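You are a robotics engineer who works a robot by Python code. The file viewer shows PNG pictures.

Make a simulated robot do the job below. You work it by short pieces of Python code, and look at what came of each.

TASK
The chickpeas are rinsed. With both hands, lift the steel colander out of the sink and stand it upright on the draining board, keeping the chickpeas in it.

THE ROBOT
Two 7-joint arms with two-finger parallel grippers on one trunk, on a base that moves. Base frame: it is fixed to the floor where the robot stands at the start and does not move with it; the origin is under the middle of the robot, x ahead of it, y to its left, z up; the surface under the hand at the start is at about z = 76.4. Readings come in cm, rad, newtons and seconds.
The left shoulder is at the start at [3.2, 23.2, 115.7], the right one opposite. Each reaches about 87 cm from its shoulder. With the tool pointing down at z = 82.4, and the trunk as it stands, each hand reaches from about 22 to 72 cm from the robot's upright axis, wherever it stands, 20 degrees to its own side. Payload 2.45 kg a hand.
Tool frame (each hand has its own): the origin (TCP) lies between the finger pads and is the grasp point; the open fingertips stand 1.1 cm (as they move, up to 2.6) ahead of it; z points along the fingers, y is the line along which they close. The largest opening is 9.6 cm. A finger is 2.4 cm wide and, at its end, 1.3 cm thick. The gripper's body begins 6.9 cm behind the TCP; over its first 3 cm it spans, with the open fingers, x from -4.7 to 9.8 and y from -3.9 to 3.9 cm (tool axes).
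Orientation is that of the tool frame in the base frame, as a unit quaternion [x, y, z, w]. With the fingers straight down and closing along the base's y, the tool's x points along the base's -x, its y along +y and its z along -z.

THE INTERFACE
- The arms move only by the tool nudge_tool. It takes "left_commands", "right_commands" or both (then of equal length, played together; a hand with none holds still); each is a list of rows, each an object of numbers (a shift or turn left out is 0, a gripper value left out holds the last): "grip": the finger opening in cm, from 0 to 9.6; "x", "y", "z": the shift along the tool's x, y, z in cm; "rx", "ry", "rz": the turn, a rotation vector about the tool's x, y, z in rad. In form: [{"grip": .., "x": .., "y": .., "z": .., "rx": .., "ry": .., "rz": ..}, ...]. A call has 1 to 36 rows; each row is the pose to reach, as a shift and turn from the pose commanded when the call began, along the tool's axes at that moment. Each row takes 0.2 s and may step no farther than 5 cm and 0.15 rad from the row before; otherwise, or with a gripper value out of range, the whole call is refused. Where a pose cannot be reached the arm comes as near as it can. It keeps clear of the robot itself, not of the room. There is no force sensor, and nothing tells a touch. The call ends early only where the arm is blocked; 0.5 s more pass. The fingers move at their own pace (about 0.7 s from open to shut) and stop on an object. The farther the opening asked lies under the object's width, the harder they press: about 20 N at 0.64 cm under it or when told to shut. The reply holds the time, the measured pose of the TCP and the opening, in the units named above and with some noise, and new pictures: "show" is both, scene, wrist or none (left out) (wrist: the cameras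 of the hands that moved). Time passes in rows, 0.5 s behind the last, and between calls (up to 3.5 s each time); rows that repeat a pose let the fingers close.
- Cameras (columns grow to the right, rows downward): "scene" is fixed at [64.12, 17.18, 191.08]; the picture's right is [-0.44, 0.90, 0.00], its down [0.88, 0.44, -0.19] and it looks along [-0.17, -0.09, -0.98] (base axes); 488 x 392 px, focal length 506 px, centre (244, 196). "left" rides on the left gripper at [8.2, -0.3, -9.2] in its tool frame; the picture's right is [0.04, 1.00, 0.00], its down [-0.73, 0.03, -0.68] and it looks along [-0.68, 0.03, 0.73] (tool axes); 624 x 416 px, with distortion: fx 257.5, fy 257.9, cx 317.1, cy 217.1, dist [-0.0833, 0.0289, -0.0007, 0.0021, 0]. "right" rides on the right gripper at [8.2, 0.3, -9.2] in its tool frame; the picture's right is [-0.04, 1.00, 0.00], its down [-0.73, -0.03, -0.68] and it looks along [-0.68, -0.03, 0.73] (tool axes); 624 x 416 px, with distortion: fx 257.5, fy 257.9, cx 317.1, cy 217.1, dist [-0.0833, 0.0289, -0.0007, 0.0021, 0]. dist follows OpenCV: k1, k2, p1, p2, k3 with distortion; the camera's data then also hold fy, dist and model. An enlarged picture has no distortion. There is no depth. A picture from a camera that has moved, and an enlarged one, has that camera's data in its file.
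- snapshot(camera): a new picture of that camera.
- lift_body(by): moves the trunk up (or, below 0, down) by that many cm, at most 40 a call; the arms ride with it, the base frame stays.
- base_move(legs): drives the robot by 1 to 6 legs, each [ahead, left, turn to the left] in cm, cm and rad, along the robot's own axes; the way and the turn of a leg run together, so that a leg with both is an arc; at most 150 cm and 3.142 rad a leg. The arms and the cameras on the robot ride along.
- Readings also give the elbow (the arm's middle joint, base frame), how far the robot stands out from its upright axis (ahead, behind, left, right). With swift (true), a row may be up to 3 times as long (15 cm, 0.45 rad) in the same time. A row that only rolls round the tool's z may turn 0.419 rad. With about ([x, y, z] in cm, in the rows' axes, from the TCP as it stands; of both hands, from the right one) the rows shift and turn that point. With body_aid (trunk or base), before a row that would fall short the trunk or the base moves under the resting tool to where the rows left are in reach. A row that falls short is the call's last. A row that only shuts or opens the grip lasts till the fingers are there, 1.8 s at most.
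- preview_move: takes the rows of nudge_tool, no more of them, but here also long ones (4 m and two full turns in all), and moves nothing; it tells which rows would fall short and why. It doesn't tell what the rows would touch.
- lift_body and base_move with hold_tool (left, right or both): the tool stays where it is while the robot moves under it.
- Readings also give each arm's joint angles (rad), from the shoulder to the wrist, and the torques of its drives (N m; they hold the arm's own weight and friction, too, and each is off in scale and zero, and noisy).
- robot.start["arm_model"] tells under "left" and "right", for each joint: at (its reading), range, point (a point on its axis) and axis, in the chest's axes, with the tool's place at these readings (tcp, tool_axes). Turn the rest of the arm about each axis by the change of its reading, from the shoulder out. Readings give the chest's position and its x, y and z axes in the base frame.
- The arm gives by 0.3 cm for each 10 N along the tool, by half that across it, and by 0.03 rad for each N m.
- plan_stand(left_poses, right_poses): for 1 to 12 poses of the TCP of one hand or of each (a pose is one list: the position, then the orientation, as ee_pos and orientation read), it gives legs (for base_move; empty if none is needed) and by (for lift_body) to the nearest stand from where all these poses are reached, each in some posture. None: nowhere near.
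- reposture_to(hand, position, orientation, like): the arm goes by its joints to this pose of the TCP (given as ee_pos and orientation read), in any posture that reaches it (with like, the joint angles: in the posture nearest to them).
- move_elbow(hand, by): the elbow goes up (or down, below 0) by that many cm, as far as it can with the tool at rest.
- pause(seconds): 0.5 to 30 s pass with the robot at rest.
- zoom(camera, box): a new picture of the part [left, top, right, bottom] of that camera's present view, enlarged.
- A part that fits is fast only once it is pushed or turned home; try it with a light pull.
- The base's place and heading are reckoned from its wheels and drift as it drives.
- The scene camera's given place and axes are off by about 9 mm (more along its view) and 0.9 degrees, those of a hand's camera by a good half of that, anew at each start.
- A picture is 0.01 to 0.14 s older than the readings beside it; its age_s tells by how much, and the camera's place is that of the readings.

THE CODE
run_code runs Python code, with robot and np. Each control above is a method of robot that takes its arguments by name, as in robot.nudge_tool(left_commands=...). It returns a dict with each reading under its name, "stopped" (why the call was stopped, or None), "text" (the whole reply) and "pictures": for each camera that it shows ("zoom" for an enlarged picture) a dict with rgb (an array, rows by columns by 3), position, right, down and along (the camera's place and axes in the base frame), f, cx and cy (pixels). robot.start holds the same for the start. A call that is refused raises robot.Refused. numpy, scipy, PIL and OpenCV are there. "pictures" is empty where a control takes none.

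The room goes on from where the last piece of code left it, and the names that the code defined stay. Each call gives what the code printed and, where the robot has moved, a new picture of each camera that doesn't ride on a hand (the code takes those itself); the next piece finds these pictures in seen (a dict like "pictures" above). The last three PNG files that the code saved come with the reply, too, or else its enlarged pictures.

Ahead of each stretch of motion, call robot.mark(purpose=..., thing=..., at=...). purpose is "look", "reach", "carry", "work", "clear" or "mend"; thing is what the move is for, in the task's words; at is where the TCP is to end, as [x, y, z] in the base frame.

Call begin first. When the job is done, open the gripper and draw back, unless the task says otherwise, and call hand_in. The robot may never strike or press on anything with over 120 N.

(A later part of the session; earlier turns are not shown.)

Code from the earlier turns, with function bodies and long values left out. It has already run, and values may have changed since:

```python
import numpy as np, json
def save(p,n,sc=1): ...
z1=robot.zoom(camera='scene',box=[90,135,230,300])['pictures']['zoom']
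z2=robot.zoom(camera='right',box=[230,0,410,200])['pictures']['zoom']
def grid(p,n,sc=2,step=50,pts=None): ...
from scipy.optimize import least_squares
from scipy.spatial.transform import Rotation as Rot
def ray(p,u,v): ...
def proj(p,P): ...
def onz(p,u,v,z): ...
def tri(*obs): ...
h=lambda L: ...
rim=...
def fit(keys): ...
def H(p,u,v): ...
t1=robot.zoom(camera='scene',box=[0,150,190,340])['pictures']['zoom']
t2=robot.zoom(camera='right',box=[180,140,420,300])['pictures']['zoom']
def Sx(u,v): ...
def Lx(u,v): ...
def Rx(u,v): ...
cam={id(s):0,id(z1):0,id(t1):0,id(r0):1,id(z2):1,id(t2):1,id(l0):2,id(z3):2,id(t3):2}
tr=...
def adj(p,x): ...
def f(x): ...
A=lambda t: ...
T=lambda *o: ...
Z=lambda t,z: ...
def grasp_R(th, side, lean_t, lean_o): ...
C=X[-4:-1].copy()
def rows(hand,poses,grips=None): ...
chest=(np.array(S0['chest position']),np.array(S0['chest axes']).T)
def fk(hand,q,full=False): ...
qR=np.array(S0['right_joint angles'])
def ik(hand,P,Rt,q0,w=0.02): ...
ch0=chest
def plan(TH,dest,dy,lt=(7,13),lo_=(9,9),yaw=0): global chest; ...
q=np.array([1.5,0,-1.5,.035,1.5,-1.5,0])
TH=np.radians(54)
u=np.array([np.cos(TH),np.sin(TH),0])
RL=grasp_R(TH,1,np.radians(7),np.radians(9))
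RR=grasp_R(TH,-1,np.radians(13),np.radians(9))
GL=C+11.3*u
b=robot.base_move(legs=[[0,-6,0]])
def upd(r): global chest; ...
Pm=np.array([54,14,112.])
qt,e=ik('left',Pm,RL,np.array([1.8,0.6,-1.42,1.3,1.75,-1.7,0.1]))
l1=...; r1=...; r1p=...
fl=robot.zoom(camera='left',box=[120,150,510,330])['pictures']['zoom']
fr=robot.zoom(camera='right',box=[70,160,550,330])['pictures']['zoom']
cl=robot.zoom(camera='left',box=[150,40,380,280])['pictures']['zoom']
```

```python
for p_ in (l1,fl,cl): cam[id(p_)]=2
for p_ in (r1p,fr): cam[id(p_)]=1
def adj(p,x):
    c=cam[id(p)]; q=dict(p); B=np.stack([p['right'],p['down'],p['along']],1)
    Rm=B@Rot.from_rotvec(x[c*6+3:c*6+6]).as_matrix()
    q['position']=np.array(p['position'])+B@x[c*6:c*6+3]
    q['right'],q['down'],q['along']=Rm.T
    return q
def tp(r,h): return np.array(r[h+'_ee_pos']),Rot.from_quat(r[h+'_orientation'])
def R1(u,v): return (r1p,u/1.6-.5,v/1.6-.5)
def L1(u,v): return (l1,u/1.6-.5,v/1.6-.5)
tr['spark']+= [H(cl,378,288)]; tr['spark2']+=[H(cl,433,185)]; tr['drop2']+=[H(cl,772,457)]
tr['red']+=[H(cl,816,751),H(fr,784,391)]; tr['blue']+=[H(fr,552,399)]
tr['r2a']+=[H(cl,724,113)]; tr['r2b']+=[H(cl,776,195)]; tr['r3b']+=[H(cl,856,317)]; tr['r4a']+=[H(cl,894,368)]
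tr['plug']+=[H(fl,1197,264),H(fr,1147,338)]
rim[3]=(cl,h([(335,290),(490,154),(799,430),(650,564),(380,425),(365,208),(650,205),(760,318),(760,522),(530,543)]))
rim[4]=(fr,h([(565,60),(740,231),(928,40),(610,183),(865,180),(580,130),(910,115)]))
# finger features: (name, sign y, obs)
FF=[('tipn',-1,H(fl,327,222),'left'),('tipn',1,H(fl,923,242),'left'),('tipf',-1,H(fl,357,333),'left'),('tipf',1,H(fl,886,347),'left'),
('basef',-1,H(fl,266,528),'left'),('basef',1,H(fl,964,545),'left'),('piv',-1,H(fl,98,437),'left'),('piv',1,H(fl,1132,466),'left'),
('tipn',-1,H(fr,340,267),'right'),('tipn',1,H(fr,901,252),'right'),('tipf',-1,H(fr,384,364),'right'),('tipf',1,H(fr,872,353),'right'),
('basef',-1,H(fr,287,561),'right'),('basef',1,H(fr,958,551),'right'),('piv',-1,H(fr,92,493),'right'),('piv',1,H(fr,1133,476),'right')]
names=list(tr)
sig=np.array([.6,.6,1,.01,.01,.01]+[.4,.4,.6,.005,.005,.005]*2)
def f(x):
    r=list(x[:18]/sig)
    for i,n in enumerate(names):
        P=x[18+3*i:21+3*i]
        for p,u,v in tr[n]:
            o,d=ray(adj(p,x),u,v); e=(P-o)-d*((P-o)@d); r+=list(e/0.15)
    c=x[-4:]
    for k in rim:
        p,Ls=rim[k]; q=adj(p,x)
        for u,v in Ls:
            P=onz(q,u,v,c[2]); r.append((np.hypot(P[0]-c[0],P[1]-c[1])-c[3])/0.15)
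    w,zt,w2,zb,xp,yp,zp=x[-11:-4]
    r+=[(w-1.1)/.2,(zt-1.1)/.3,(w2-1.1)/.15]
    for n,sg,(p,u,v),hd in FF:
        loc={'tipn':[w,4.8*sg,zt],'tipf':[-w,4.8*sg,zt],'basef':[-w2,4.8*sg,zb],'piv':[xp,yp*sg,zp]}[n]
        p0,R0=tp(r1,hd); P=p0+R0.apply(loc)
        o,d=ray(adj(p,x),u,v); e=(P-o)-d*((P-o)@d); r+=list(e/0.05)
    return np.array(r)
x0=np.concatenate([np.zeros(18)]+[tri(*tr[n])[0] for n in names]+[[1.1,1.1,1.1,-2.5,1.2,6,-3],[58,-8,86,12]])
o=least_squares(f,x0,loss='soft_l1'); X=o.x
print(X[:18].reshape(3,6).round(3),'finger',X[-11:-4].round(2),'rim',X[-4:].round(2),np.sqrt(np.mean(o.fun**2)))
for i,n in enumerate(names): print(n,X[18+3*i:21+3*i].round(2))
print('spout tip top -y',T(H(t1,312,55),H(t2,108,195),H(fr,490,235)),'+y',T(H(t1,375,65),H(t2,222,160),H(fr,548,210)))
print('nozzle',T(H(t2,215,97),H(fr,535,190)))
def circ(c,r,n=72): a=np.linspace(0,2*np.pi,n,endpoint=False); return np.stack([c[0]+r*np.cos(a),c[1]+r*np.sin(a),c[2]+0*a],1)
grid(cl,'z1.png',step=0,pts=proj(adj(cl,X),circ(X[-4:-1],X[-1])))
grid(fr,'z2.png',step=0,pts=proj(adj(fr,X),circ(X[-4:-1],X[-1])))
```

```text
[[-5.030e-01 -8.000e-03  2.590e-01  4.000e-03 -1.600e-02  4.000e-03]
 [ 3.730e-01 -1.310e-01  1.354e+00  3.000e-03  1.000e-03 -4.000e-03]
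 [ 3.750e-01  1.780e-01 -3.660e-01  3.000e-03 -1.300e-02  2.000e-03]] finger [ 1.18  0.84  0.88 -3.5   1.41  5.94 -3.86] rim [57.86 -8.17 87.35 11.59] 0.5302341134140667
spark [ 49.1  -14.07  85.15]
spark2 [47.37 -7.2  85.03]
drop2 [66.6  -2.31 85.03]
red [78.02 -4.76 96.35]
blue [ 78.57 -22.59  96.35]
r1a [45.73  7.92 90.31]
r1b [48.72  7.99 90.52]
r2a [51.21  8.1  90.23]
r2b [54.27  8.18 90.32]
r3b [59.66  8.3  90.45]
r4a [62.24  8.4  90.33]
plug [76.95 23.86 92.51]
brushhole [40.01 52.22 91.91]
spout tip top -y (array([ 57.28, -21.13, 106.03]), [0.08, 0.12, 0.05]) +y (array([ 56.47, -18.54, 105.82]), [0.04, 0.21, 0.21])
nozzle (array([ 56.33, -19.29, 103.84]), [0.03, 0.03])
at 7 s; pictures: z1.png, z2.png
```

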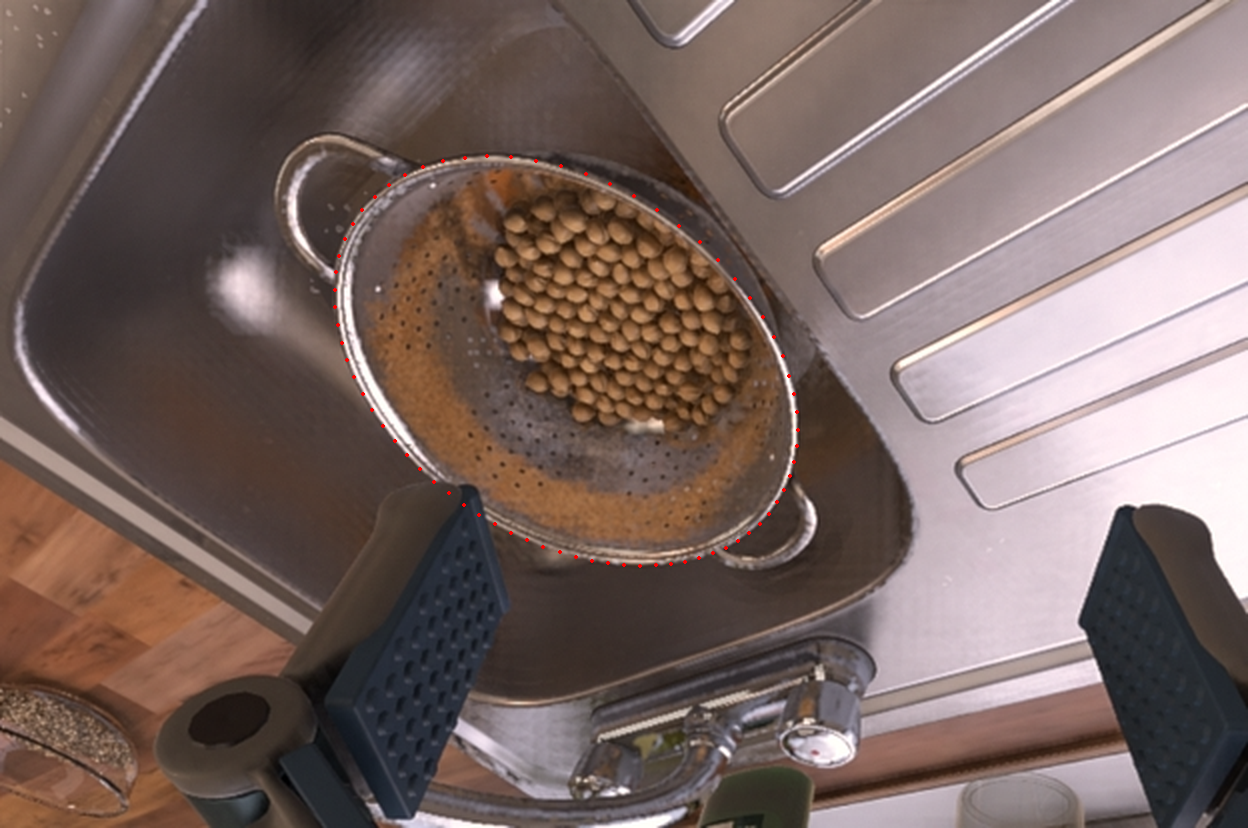

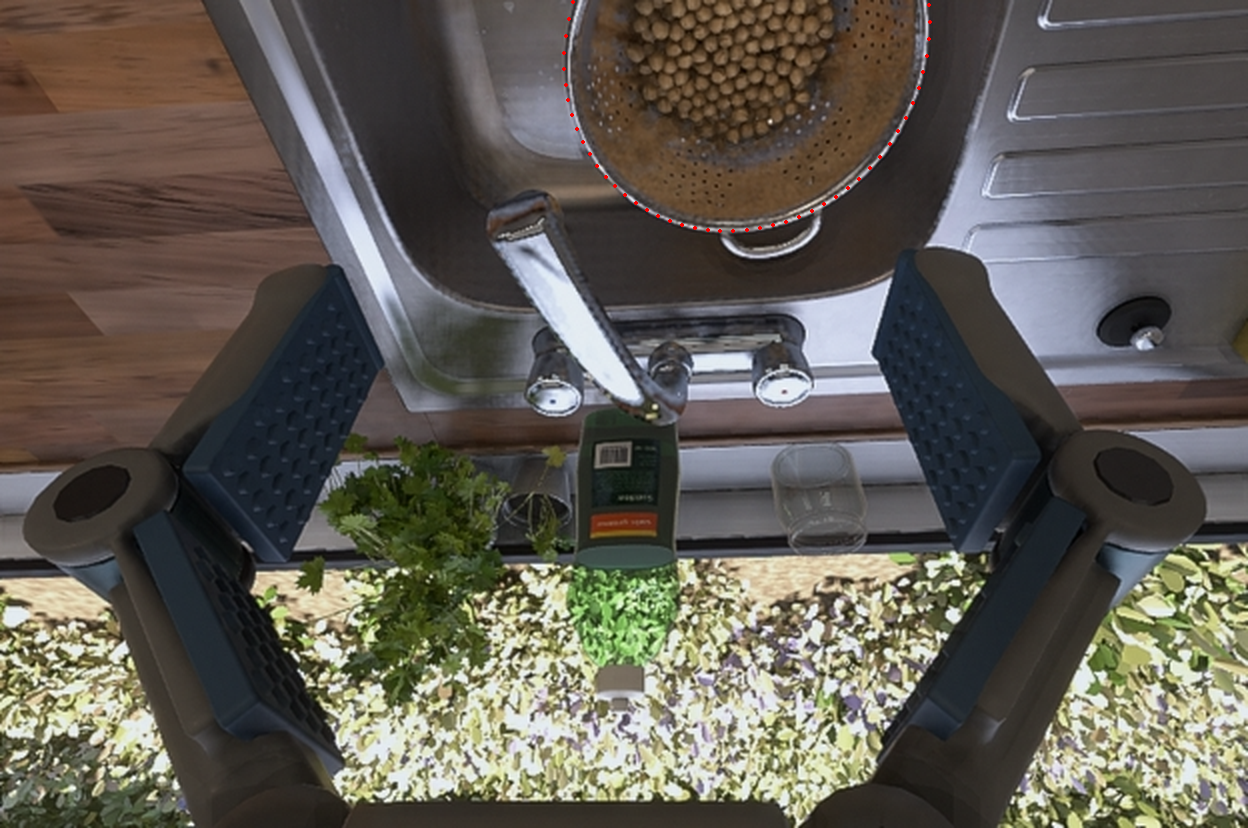

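```python
print('sink edge',[Z(H(cl,*q),90.3)[:2] for q in [(555,10),(690,170),(820,345),(880,440),(912,510),(905,560),(860,597),(700,660),(520,705)]])
print('handle roots',T(H(z1,470,122),H(z2,425,197),H(cl,327,272)),T(H(z1,508,653),H(z2,758,690),H(cl,793,487)))
C=X[-4:-1].copy()
TH=np.radians(50.5); u=np.array([np.cos(TH),np.sin(TH),0])
RL=grasp_R(TH,1,np.radians(7),np.radians(9)); RR=grasp_R(TH,-1,np.radians(13),np.radians(9))
zl=RL.apply([0,0,1]); zr=RR.apply([0,0,1])
GL=C+11.25*u; GR=C-11.25*u
cmd={'left':(Pm.copy(),Rot.from_quat(r1['left_orientation'])),'right':tp(r1,'right')}
def ease(n): t=np.arange(1,n+1)/n; return (1-np.cos(np.pi*t))/2
def bez(Ps,t):
    Ps=[np.array(p,float) for p in Ps]
    while len(Ps)>1: Ps=[a*(1-t)+b*t for a,b in zip(Ps[:-1],Ps[1:])]
    return Ps[0]
def slerp(Ra,Rb,t): return Ra*Rot.from_rotvec((Ra.inv()*Rb).as_rotvec()*t)
def go(pl,pr,gl=None,gr=None,show=None,dry=False):
    kw=dict(left_commands=rows('left',pl,gl),right_commands=rows('right',pr,gr))
    pv=robot.preview_move(**kw); print('preview:',pv['text'])
    if dry or 'would fall short' in pv['text']: return None
    if show: kw['show']=show
    r=robot.nudge_tool(**kw); upd(r)
    if r['stopped'] is None: cmd['left']=pl[-1]; cmd['right']=pr[-1]
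    print(r['text']); return r
n=14; e=ease(n)
AL=GL-7*zl; AR=GR-7*zr
pl=[(bez([cmd['left'][0],cmd['left'][0]+[5,-6,-3],AL-8*zl,AL],t),slerp(cmd['left'][1],RL,t)) for t in e]
pr=[(bez([cmd['right'][0],cmd['right'][0]+[-3.5,-1,-5],AR-10*zr,AR],t),slerp(cmd['right'][1],RR,min(1,t*1.25))) for t in e]
g=[max(3.2,9.6-6.4*(i+1)/6) for i in range(n)]
print(np.array([p for p,_ in pr]).round(1))
# check the whole job first
D=np.array([55.3,22,0])-C*[1,1,0]
offs=[np.array(a) for a in ([0,0,0],[-1,2.5,10],[-1,7,17.5],D+[0,0,17.5],D+[0,0,14])]
go(pl+[(GL+a,RL) for a in offs]+[(GL+offs[-1]-8*zl,RL)],pr+[(GR+a,RR) for a in offs]+[(GR+offs[-1]-8*zr,RR)],dry=True)
robot.mark(purpose='reach',thing='steel colander',at=[float(a) for a in GL])
r2=go(pl,pr,g,g,show='wrist')
if r2:
    l2=r2['pictures']['left']; r2p=r2['pictures']['right']; cam[id(l2)]=2; cam[id(r2p)]=1
    grid(l2,'l.png',step=0,pts=proj(adj(l2,X),circ(C,X[-1]))); grid(r2p,'r.png',step=0,pts=proj(adj(r2p,X),circ(C,X[-1])))
```

```text
sink edge [array([46.01,  5.32]), array([51.98,  5.99]), array([59.93,  6.28]), array([65.09,  6.06]), array([69.29,  5.36]), array([72.06,  3.43]), array([73.51, -0.14]), array([ 74.45, -12.35]), array([ 73.49, -28.58])]
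handle roots (array([ 47.56, -14.54,  86.41]), [0.08, 0.45, 0.44]) (array([67.94, -1.68, 86.63]), [0.2, 0.27, 0.19])
[[ 49.8 -14.5 120.9]
 [ 49.4 -14.6 120.3]
 [ 48.9 -14.8 119.2]
 [ 48.3 -15.  117.5]
 [ 47.7 -15.3 115.3]
 [ 47.3 -15.5 112.5]
 [ 47.  -15.8 109.3]
 [ 47.  -16.1 106. ]
 [ 47.2 -16.3 102.7]
 [ 47.6 -16.5  99.7]
 [ 48.  -16.6  97.3]
 [ 48.4 -16.6  95.5]
 [ 48.7 -16.7  94.5]
 [ 48.8 -16.7  94.1]]
preview: every row is in reach
preview: every row is in reach
t: 11.0
left_ee_pos: [64.99, 1.96, 94.3]
left_orientation: [0.332, 0.938, -0.092, 0.03]
left_opening: 3.16
left_joint angles: [1.611, 0.241, -1.56, 0.878, 1.712, -1.452, -0.054]
left_joint torques: [23.88, -0.46, 7.6, 0.62, 0.23, 0.15, -0.08]
left_elbow: [37.25, 22.45, 115.19]
right_ee_pos: [48.69, -16.73, 94.29]
right_orientation: [0.345, 0.929, 0.039, 0.132]
right_opening: 3.21
right_joint angles: [1.801, 0.597, -1.812, 1.979, -1.78, 1.353, -1.014]
right_joint torques: [17.99, -0.96, 7.77, -2.55, -0.47, 0.17, -0.05]
right_elbow: [32.57, -46.35, 120.21]
left joints allow a turn about the tool's z of: [2.793, -3.142]
right joints allow a turn about the tool's z of: [4.363, -1.92]
trunk travel left (down, up): [-32.5, 24.2]
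robot x, y, heading: [0.05, -6.21, 0.002]
stands out: [70.4, 27.8, 35.3, 47.1]
chest position: [1.82, -6.04, 115.57]
chest axes: [[0.9981, 0.0004, -0.0619], [-0.0003, 1.0, 0.0004], [0.0619, -0.0004, 0.9981]]
at 11 s; pictures: scene, l.png, r.png
```

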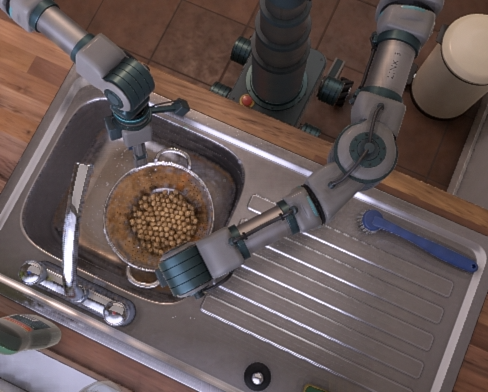

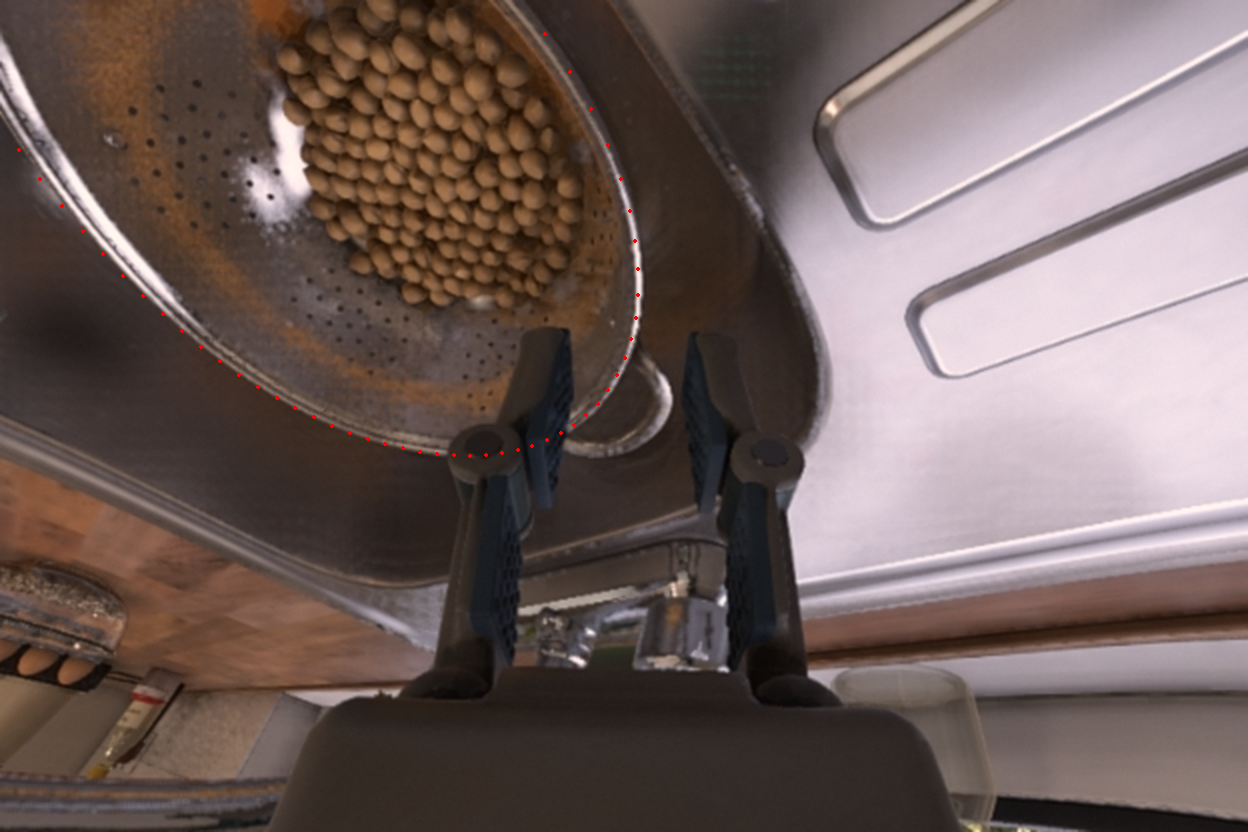

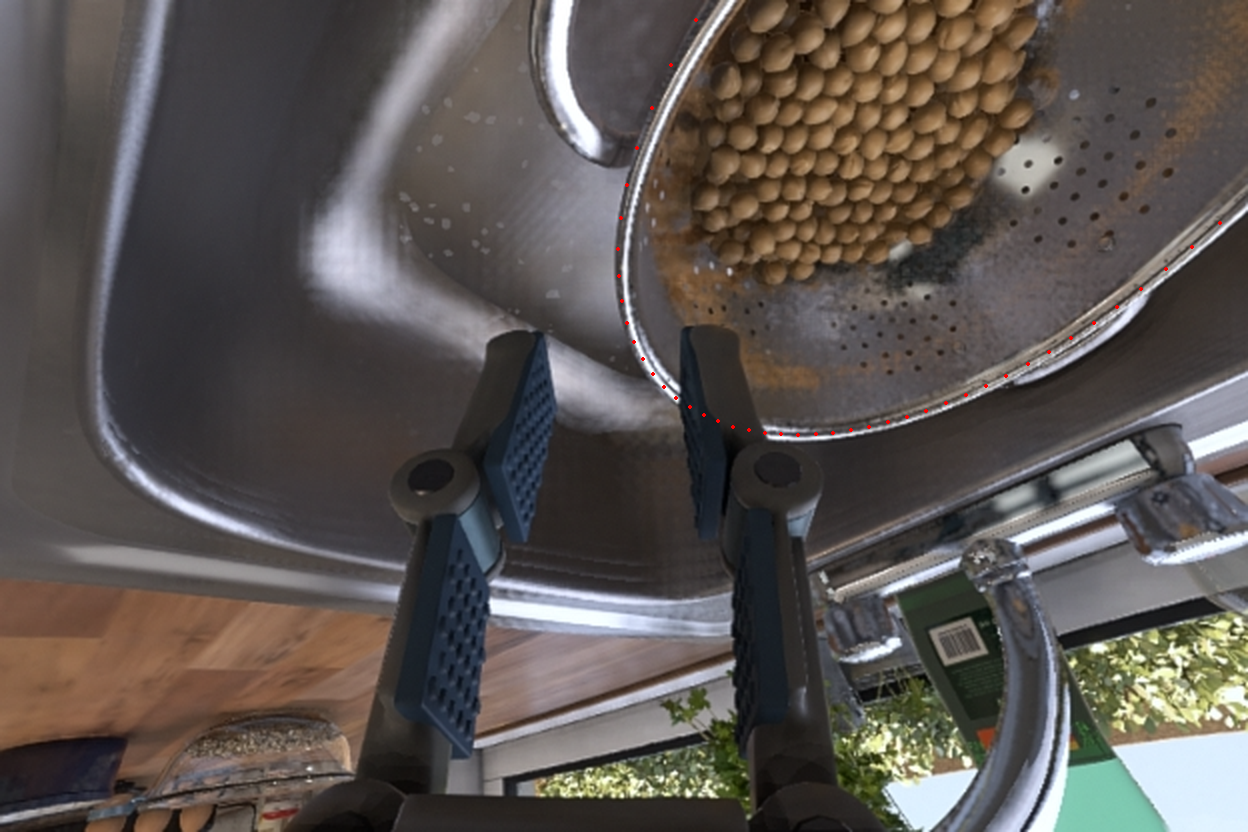

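```python
rim[5]=(l2,h([(520,0),(600,130),(642,270),(630,358),(590,415),(420,452),(300,405),(160,305),(60,195),(0,118)]))
rim[6]=(r2p,h([(712,0),(640,145),(615,270),(640,365),(790,441),(900,424),(1100,338),(1230,222)]))
o=least_squares(f,X,loss='soft_l1'); X=o.x; print('rim',X[-4:].round(2))
C=X[-4:-1].copy(); Rr_=X[-1]-0.33
GL=C+Rr_*u+0.2*zl; GR=C-Rr_*u+0.2*zr
n=6; e=ease(n)
pl=[(cmd['left'][0]*(1-t)+GL*t,RL) for t in e]; pr=[(cmd['right'][0]*(1-t)+GR*t,RR) for t in e]
g=[3.2]*n
pl+=[pl[-1]]*2; pr+=[pr[-1]]*2; g+=[3.2,0]
print(GL,GR)
r3=go(pl,pr,g,g,show='wrist')
l3=r3['pictures']['left']; r3p=r3['pictures']['right']; cam[id(l3)]=2; cam[id(r3p)]=1
grid(l3,'l.png',step=0,pts=proj(adj(l3,X),circ(C,X[-1]))); grid(r3p,'r.png',step=0,pts=proj(adj(r3p,X),circ(C,X[-1])))
```

```text
rim [57.99 -8.24 87.35 11.62]
[65.17192332  0.43367569 87.15620622] [ 50.85897579 -16.96172973  87.15979668]
preview: every row is in reach
t: 13.5
left_ee_pos: [64.89, 0.12, 87.27]
left_orientation: [0.34, 0.935, -0.103, 0.027]
left_opening: 1.08
left_joint angles: [1.484, 0.168, -1.559, 0.77, 1.667, -1.36, -0.12]
left_joint torques: [24.6, 5.18, 4.9, -2.86, -2.3, 0.32, 0.26]
left_elbow: [36.85, 19.86, 111.88]
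right_ee_pos: [50.83, -16.91, 87.37]
right_orientation: [0.34, 0.929, 0.045, 0.137]
right_opening: 1.13
right_joint angles: [1.665, 0.564, -1.881, 1.871, -1.927, 1.23, -1.037]
right_joint torques: [16.45, 1.62, 4.58, -1.18, 0.6, 1.92, 0.14]
right_elbow: [33.73, -45.12, 116.42]
left joints allow a turn about the tool's z of: [2.793, -3.142]
right joints allow a turn about the tool's z of: [4.538, -1.92]
trunk travel left (down, up): [-32.5, 24.2]
robot x, y, heading: [0.05, -6.21, 0.002]
stands out: [70.5, 27.8, 32.7, 46.3]
chest position: [1.76, -6.14, 116.16]
chest axes: [[0.9983, 0.0003, -0.0578], [-0.0003, 1.0, 0.0006], [0.0578, -0.0006, 0.9983]]
at 14 s; pictures: scene, l.png, r.png
```

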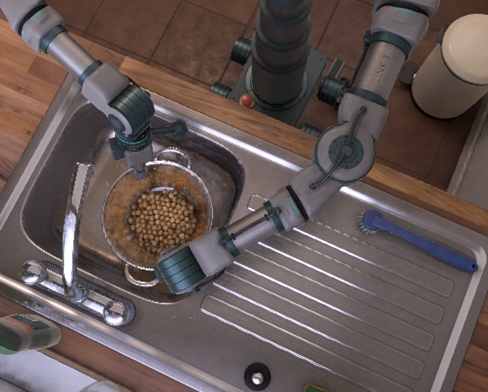

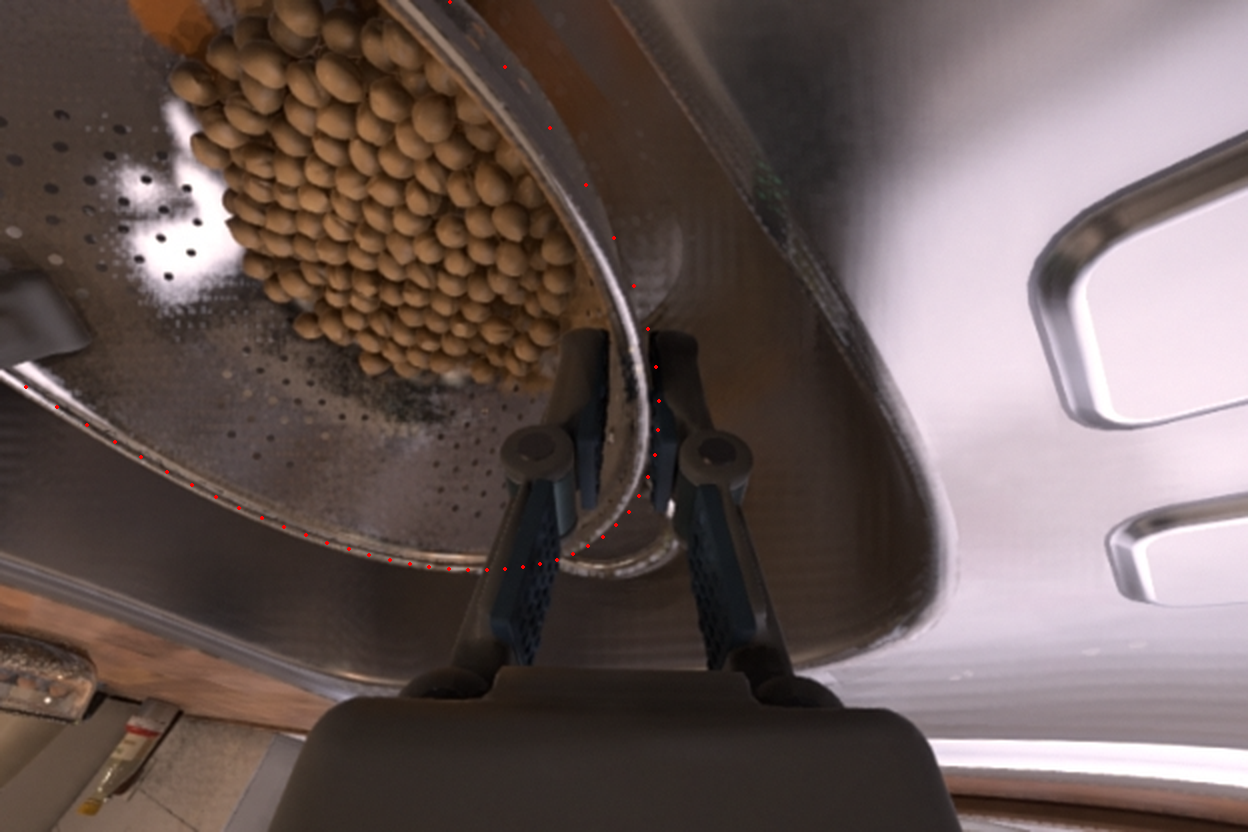

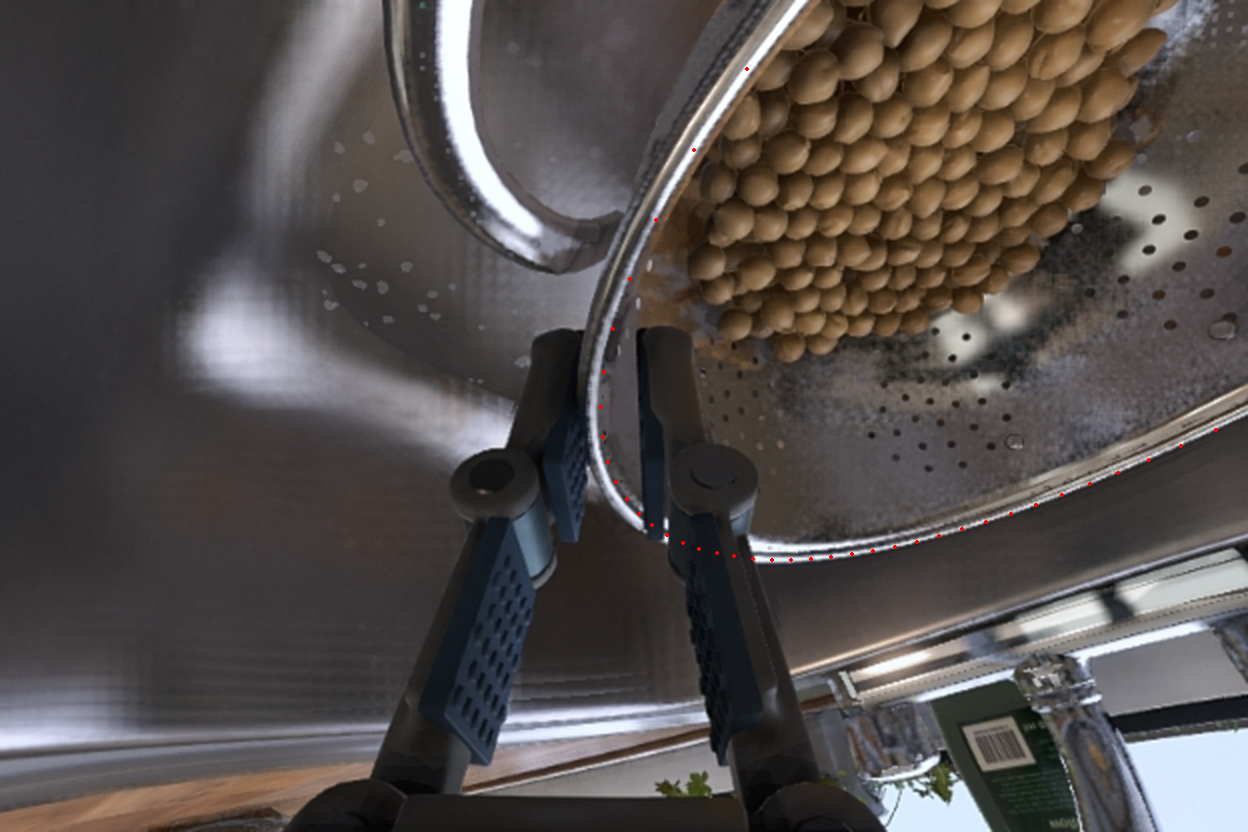

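```python
print('floor drops',T(H(z1,240,232),H(z2,265,363)),T(H(z1,240,232),H(z2,265,363),H(r2p,552,295)),T(H(z1,329,67),H(z2,292,75)))
def jac(hand,q):
    P,Rt=fk(hand,q); J=[]
    for i in range(7):
        d=np.zeros(7); d[i]=1e-4; p,r=fk(hand,q+d); J.append(np.concatenate([(p-P)/1e-4/100,(r*Rt.inv()).as_rotvec()/1e-4]))
    return np.array(J)
for hd in ('left','right'):
    q=np.array(r3[hd+'_joint angles']); dt=np.array(r3[hd+'_joint torques'])-np.array(r2[hd+'_joint torques'])
    J=jac(hd,q); W=np.diag([.3,.5,.5,.5,2,2,2])
    F=np.linalg.lstsq(W@J[:,:3],W@dt,rcond=None)[0]
    p,Rm=tp(r3,hd)
    print(hd,'force by arm',F.round(1),'along u',(F@u).round(1),'pos err',(p-cmd[hd][0]).round(2),'rot err (tool)',(cmd[hd][1].inv()*Rm).as_rotvec().round(3))
```

```text
floor drops (array([ 55.95, -25.41,  75.65]), [0.05, 0.05]) (array([ 55.91, -25.33,  76.05]), [0.13, 0.05, 0.12]) (array([ 46.05, -22.75,  77.8 ]), [2.07, 2.07])
left force by arm [ 7.2  8.3 -4. ] along u 11.0 pos err [-0.28 -0.31  0.11] rot err (tool) [0.02  0.003 0.016]
right force by arm [-7.4 -7.5  0.3] along u -10.5 pos err [-0.03  0.05  0.21] rot err (tool) [-0.022 -0.001 -0.003]
at 14 s; pictures: none, as the robot has not moved
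```

```python
from scipy.interpolate import PchipInterpolator, CubicSpline
wp=np.array([[0,0,0],[-.4,.3,4],[-1.1,2.2,10],[-1.7,4.6,14.6],[-2.1,9,17.6],[-2.4,18,18.4],[-2.5,26.5,18],[-2.5,30,16.6],[-2.5,30.5,15.6]])
sl=np.concatenate([[0],np.cumsum(np.linalg.norm(np.diff(wp,axis=0),axis=1))])
sp=PchipInterpolator(sl,wp)
n=25; e=ease(n); off=sp(e*sl[-1])
k=np.minimum(1,np.arange(1,n+1)/3)
pl=[(GL+o_-0.25*u*k_,RL) for o_,k_ in zip(off,k)]; pr=[(GR+o_+0.17*u*k_,RR) for o_,k_ in zip(off,k)]
print(off.round(1))
robot.mark(purpose='carry',thing='steel colander',at=[float(a) for a in pl[-1][0]-[0,0,1.4]])
r4=go(pl,pr,[0]*n,[0]*n,show='wrist')
l4=r4['pictures']['left']; r4p=r4['pictures']['right']; cam[id(l4)]=2; cam[id(r4p)]=1
C4=C+off[-1]-0.35*u
grid(l4,'l.png',step=0,pts=proj(adj(l4,X),circ(C4,X[-1]))); grid(r4p,'r.png',step=0,pts=proj(adj(r4p,X),circ(C4,X[-1])))
```

```text
[[-0.   0.   0.2]
 [-0.1  0.   0.7]
 [-0.1  0.1  1.5]
 [-0.3  0.2  2.7]
 [-0.4  0.3  4.1]
 [-0.6  0.7  5.8]
 [-0.8  1.3  7.7]
 [-1.1  2.1  9.7]
 [-1.4  3.  12. ]
 [-1.6  4.3 14.2]
 [-1.9  6.1 16. ]
 [-2.1  8.5 17.5]
 [-2.2 11.  17.9]
 [-2.3 13.7 18.2]
 [-2.4 16.4 18.4]
 [-2.4 18.9 18.4]
 [-2.5 21.4 18.3]
 [-2.5 23.6 18.2]
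 [-2.5 25.5 18.1]
 [-2.5 27.3 17.9]
 [-2.5 28.8 17.4]
 [-2.5 29.7 16.8]
 [-2.5 30.2 16.3]
 [-2.5 30.4 15.8]
 [-2.5 30.5 15.6]]
preview: every row is in reach
t: 19.0
left_ee_pos: [62.49, 30.94, 102.79]
left_orientation: [0.34, 0.935, -0.103, 0.026]
left_opening: 1.08
left_joint angles: [1.648, 0.714, -1.398, 0.901, 1.679, -1.709, -0.487]
left_joint torques: [23.5, 1.87, 7.66, -0.06, -1.33, 1.12, 0.32]
left_elbow: [30.94, 37.39, 119.02]
right_ee_pos: [48.5, 13.86, 103.14]
right_orientation: [0.341, 0.929, 0.044, 0.134]
right_opening: 1.13
right_joint angles: [1.847, -0.269, -1.667, 1.173, -1.593, 1.484, -0.991]
right_joint torques: [18.6, 3.3, 7.34, -2.81, 0.23, 1.36, 0.15]
right_elbow: [34.55, -17.16, 124.35]
left joints allow a turn about the tool's z of: [2.443, -3.491]
right joints allow a turn about the tool's z of: [4.014, -1.92]
trunk travel left (down, up): [-33.0, 23.6]
robot x, y, heading: [0.05, -6.21, 0.002]
stands out: [67.4, 27.6, 50.8, 29.7]
chest position: [1.59, -5.73, 117.15]
chest axes: [[0.9986, 0.0002, -0.052], [-0.0004, 1.0, -0.0038], [0.052, 0.0038, 0.9986]]
at 19 s; pictures: scene, l.png, r.png
```

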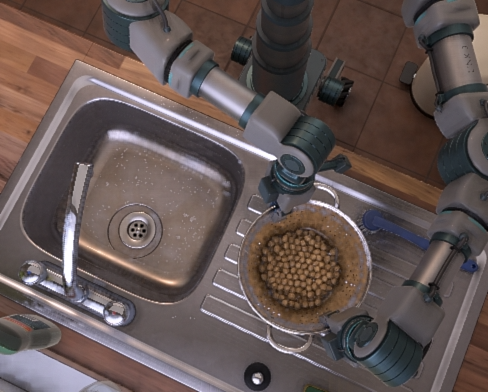

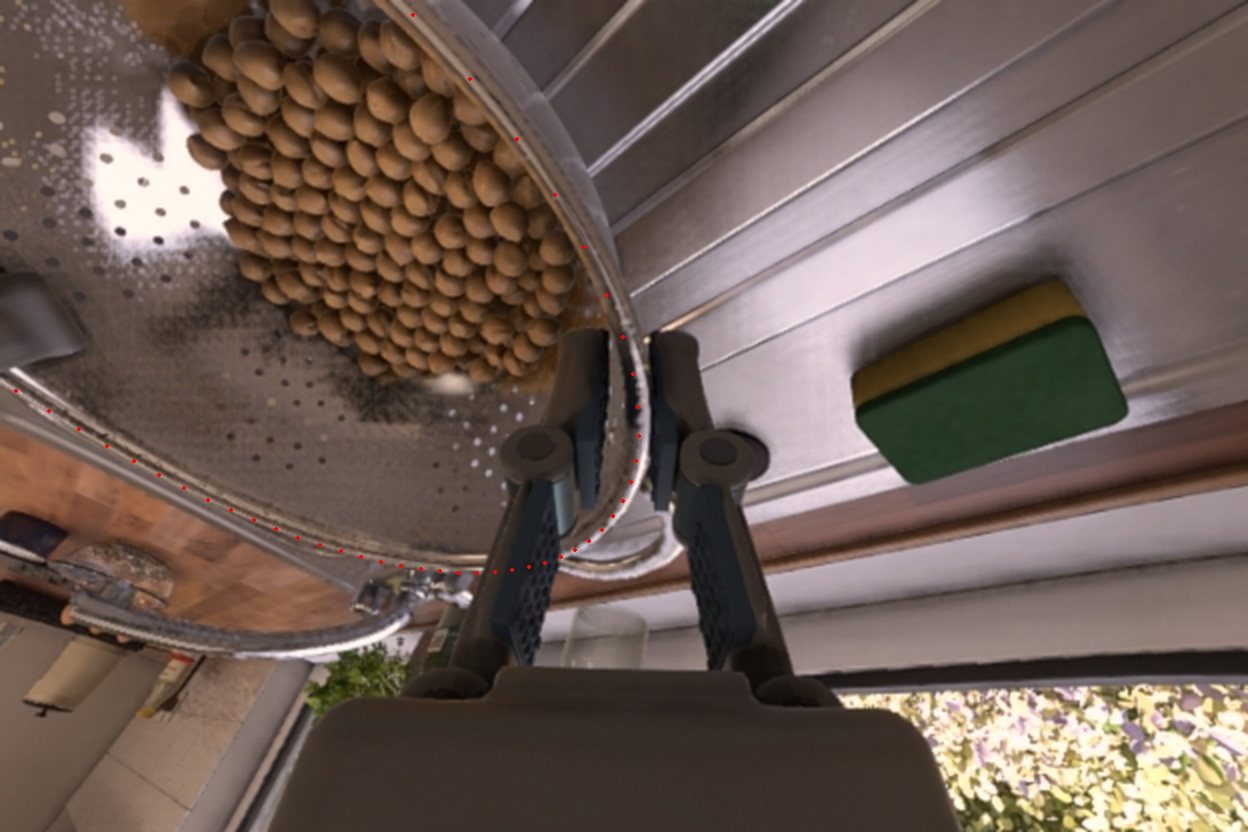

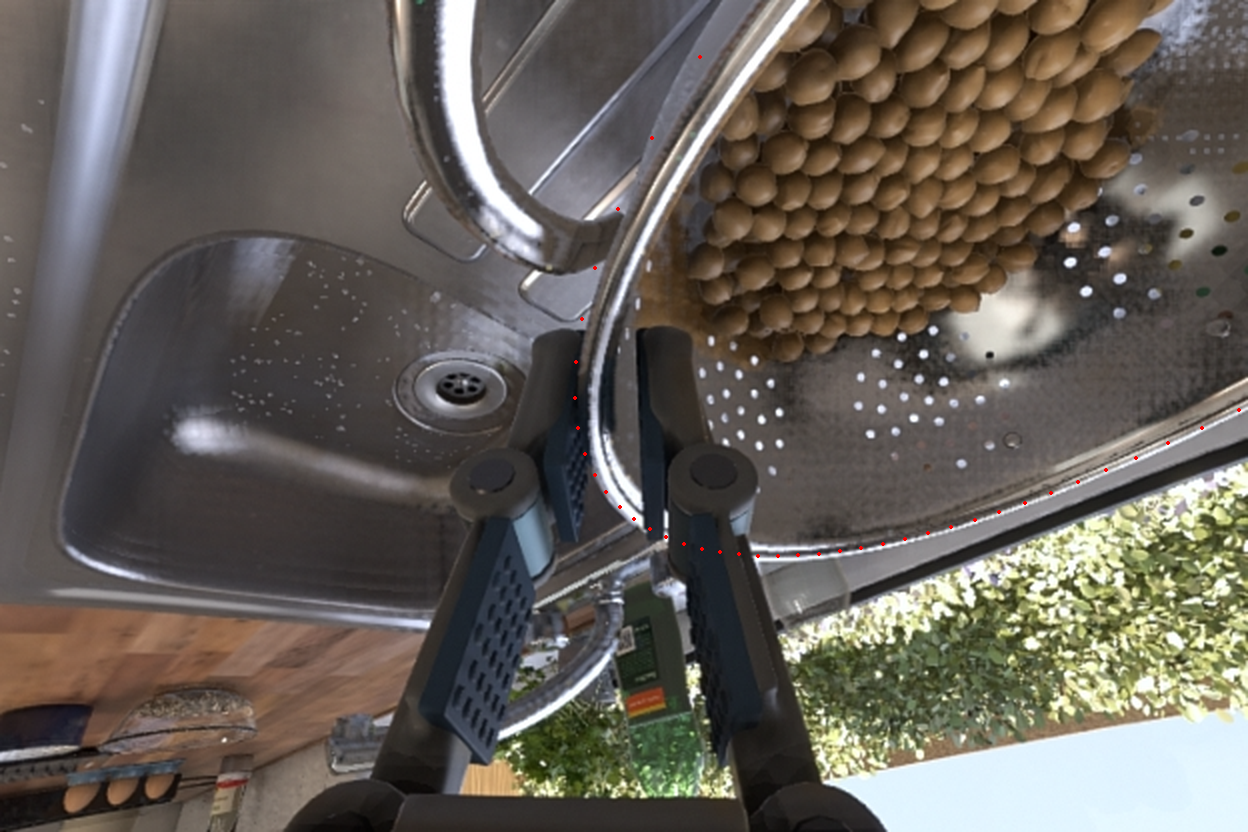

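```python
n=5; e=ease(n)
pl=[(cmd['left'][0]-[0,0,1.7*t],RL) for t in e]; pr=[(cmd['right'][0]-[0,0,1.75*t],RR) for t in e]
r5=go(pl,pr,[0]*n,[0]*n,show='wrist')
def force(ra,rb):
    for hd in ('left','right'):
        q=np.array(rb[hd+'_joint angles']); dt=np.array(rb[hd+'_joint torques'])-np.array(ra[hd+'_joint torques'])
        J=jac(hd,q); W=np.diag([1,1,1,1,2,2,2])
        F=np.linalg.lstsq(W@J[:,:3],W@dt,rcond=None)[0]; p,Rm=tp(rb,hd)
        print(hd,'dF',F.round(1),'dz',(p-tp(ra,hd)[0]).round(2),'err',(p-cmd[hd][0]).round(2))
force(r4,r5)
l5=r5['pictures']['left']; r5p=r5['pictures']['right']
grid(l5,'l.png',step=0); grid(r5p,'r.png',step=0)
```

```text
preview: every row is in reach
t: 20.2
left_ee_pos: [62.24, 30.82, 101.74]
left_orientation: [0.34, 0.934, -0.104, 0.032]
left_opening: 1.08
left_joint angles: [1.625, 0.716, -1.391, 0.897, 1.674, -1.689, -0.497]
left_joint torques: [13.63, 0.54, 3.4, -0.49, -1.77, 1.02, 0.36]
left_elbow: [31.18, 37.31, 118.24]
right_ee_pos: [48.27, 13.78, 102.13]
right_orientation: [0.341, 0.929, 0.045, 0.139]
right_opening: 1.13
right_joint angles: [1.829, -0.272, -1.684, 1.173, -1.613, 1.463, -0.984]
right_joint torques: [11.67, 0.13, 2.33, -1.84, 1.62, 1.31, 0.27]
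right_elbow: [34.56, -16.61, 123.54]
left joints allow a turn about the tool's z of: [2.443, -3.491]
right joints allow a turn about the tool's z of: [4.014, -1.92]
trunk travel left (down, up): [-34.0, 22.6]
robot x, y, heading: [0.06, -6.22, 0.002]
stands out: [67.1, 27.7, 50.6, 29.9]
chest position: [1.31, -5.95, 117.25]
chest axes: [[0.9988, 0.0003, -0.0487], [-0.0004, 1.0, -0.0021], [0.0487, 0.0021, 0.9988]]
left dF [  0.2  -1.8 -16.6] dz [-0.25 -0.12 -1.05] err [-0.27  0.08  0.68]
right dF [ -1.    1.2 -16.3] dz [-0.23 -0.08 -1.01] err [-0.2   0.11  1.12]
at 20 s; pictures: scene, l.png, r.png
```

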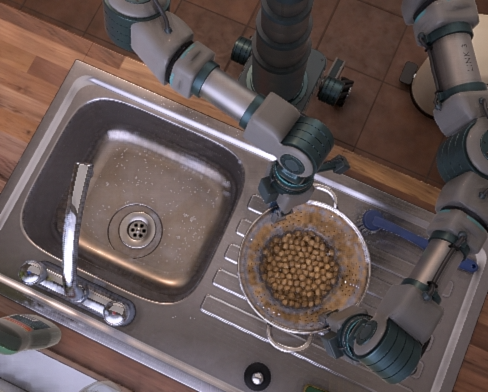

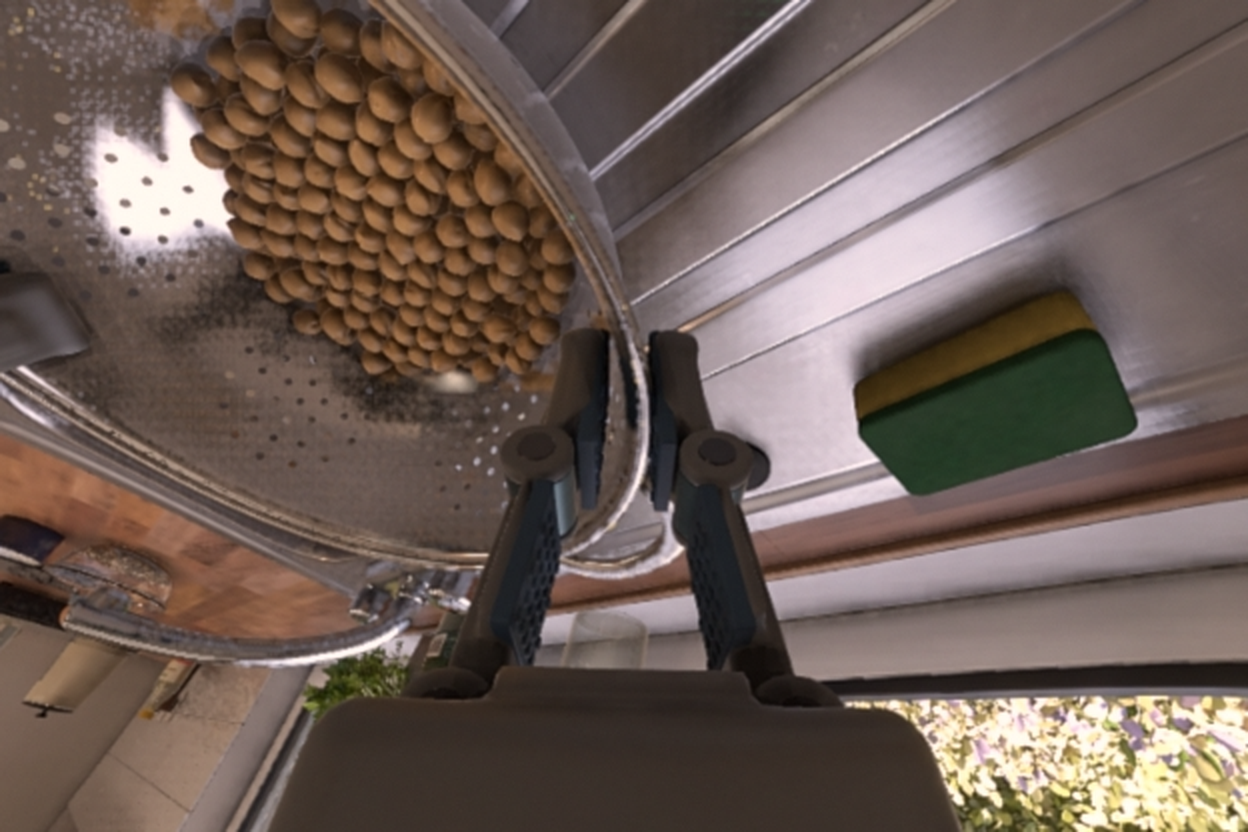

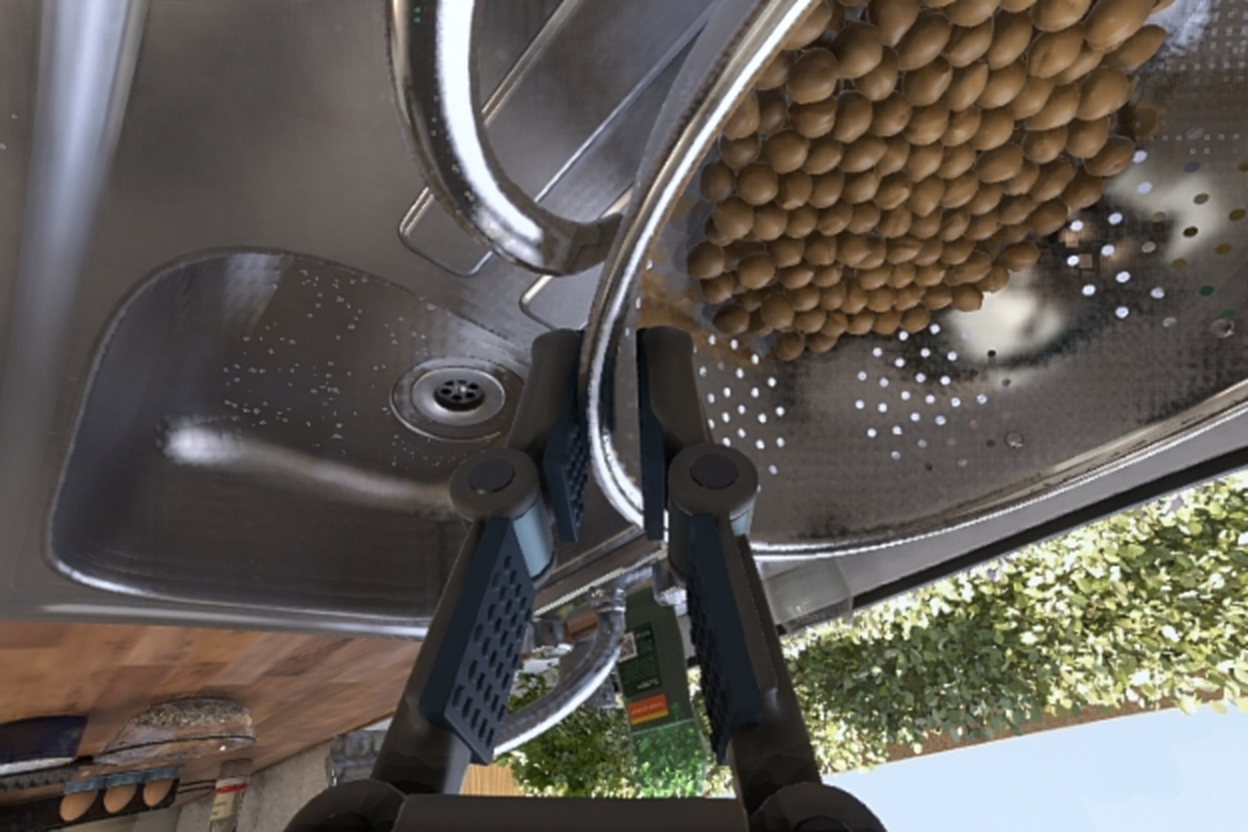

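```python
PL=cmd['left'][0]+[-.2,0,.6]; PR=cmd['right'][0]+[-.15,0,.75]
EL=PL-11*zl+[-4,3,0]; ER=PR-11*zr+[-3,-4,0]
robot.mark(purpose='clear',thing='steel colander',at=[float(a) for a in EL])
pl=[(PL,RL)]*3; pr=[(PR,RR)]*3; g=[0,4.2,4.2]
pl=pl[:2]; pr=pr[:2]; g=[0,4.2]
e=ease(9)
pl+=[(bez([PL,PL-6*zl,PL-10*zl,EL],t),RL) for t in e]; pr+=[(bez([PR,PR-6*zr,PR-10*zr,ER],t),RR) for t in e]
g+=[4.2]*4+[6,8,9.6,9.6,9.6]
r6=go(pl,pr,g,g,show='both')
l6=r6['pictures']['left']; r6p=r6['pictures']['right']
grid(l6,'l.png',step=0); grid(r6p,'r.png',step=0); save(r6['pictures']['scene'],'scene.png',2.5)
```

```text
preview: every row is in reach
t: 24.0
left_ee_pos: [58.63, 35.95, 112.44]
left_orientation: [0.333, 0.937, -0.095, 0.031]
left_opening: 9.55
left_joint angles: [1.829, 0.817, -1.401, 0.937, 1.7, -1.885, -0.497]
left_joint torques: [19.7, -2.51, 7.19, 1.47, 0.22, 0.13, -0.07]
left_elbow: [28.23, 40.24, 122.39]
right_ee_pos: [42.19, 9.8, 112.64]
right_orientation: [0.344, 0.929, 0.038, 0.132]
right_opening: 9.63
right_joint angles: [2.018, -0.131, -1.511, 1.442, -1.461, 1.646, -0.853]
right_joint torques: [17.67, 3.84, 7.91, -5.37, -0.51, 0.28, -0.08]
right_elbow: [33.91, -21.87, 129.97]
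left joints allow a turn about the tool's z of: [2.443, -3.491]
right joints allow a turn about the tool's z of: [3.84, -2.094]
trunk travel left (down, up): [-34.0, 22.6]
robot x, y, heading: [0.05, -6.21, 0.002]
stands out: [63.5, 27.7, 53.6, 29.1]
chest position: [1.61, -5.83, 116.8]
chest axes: [[0.9986, 0.0002, -0.0533], [-0.0004, 1.0, -0.0033], [0.0533, 0.0033, 0.9986]]
at 24 s; pictures: scene, l.png, r.png, scene.png
```

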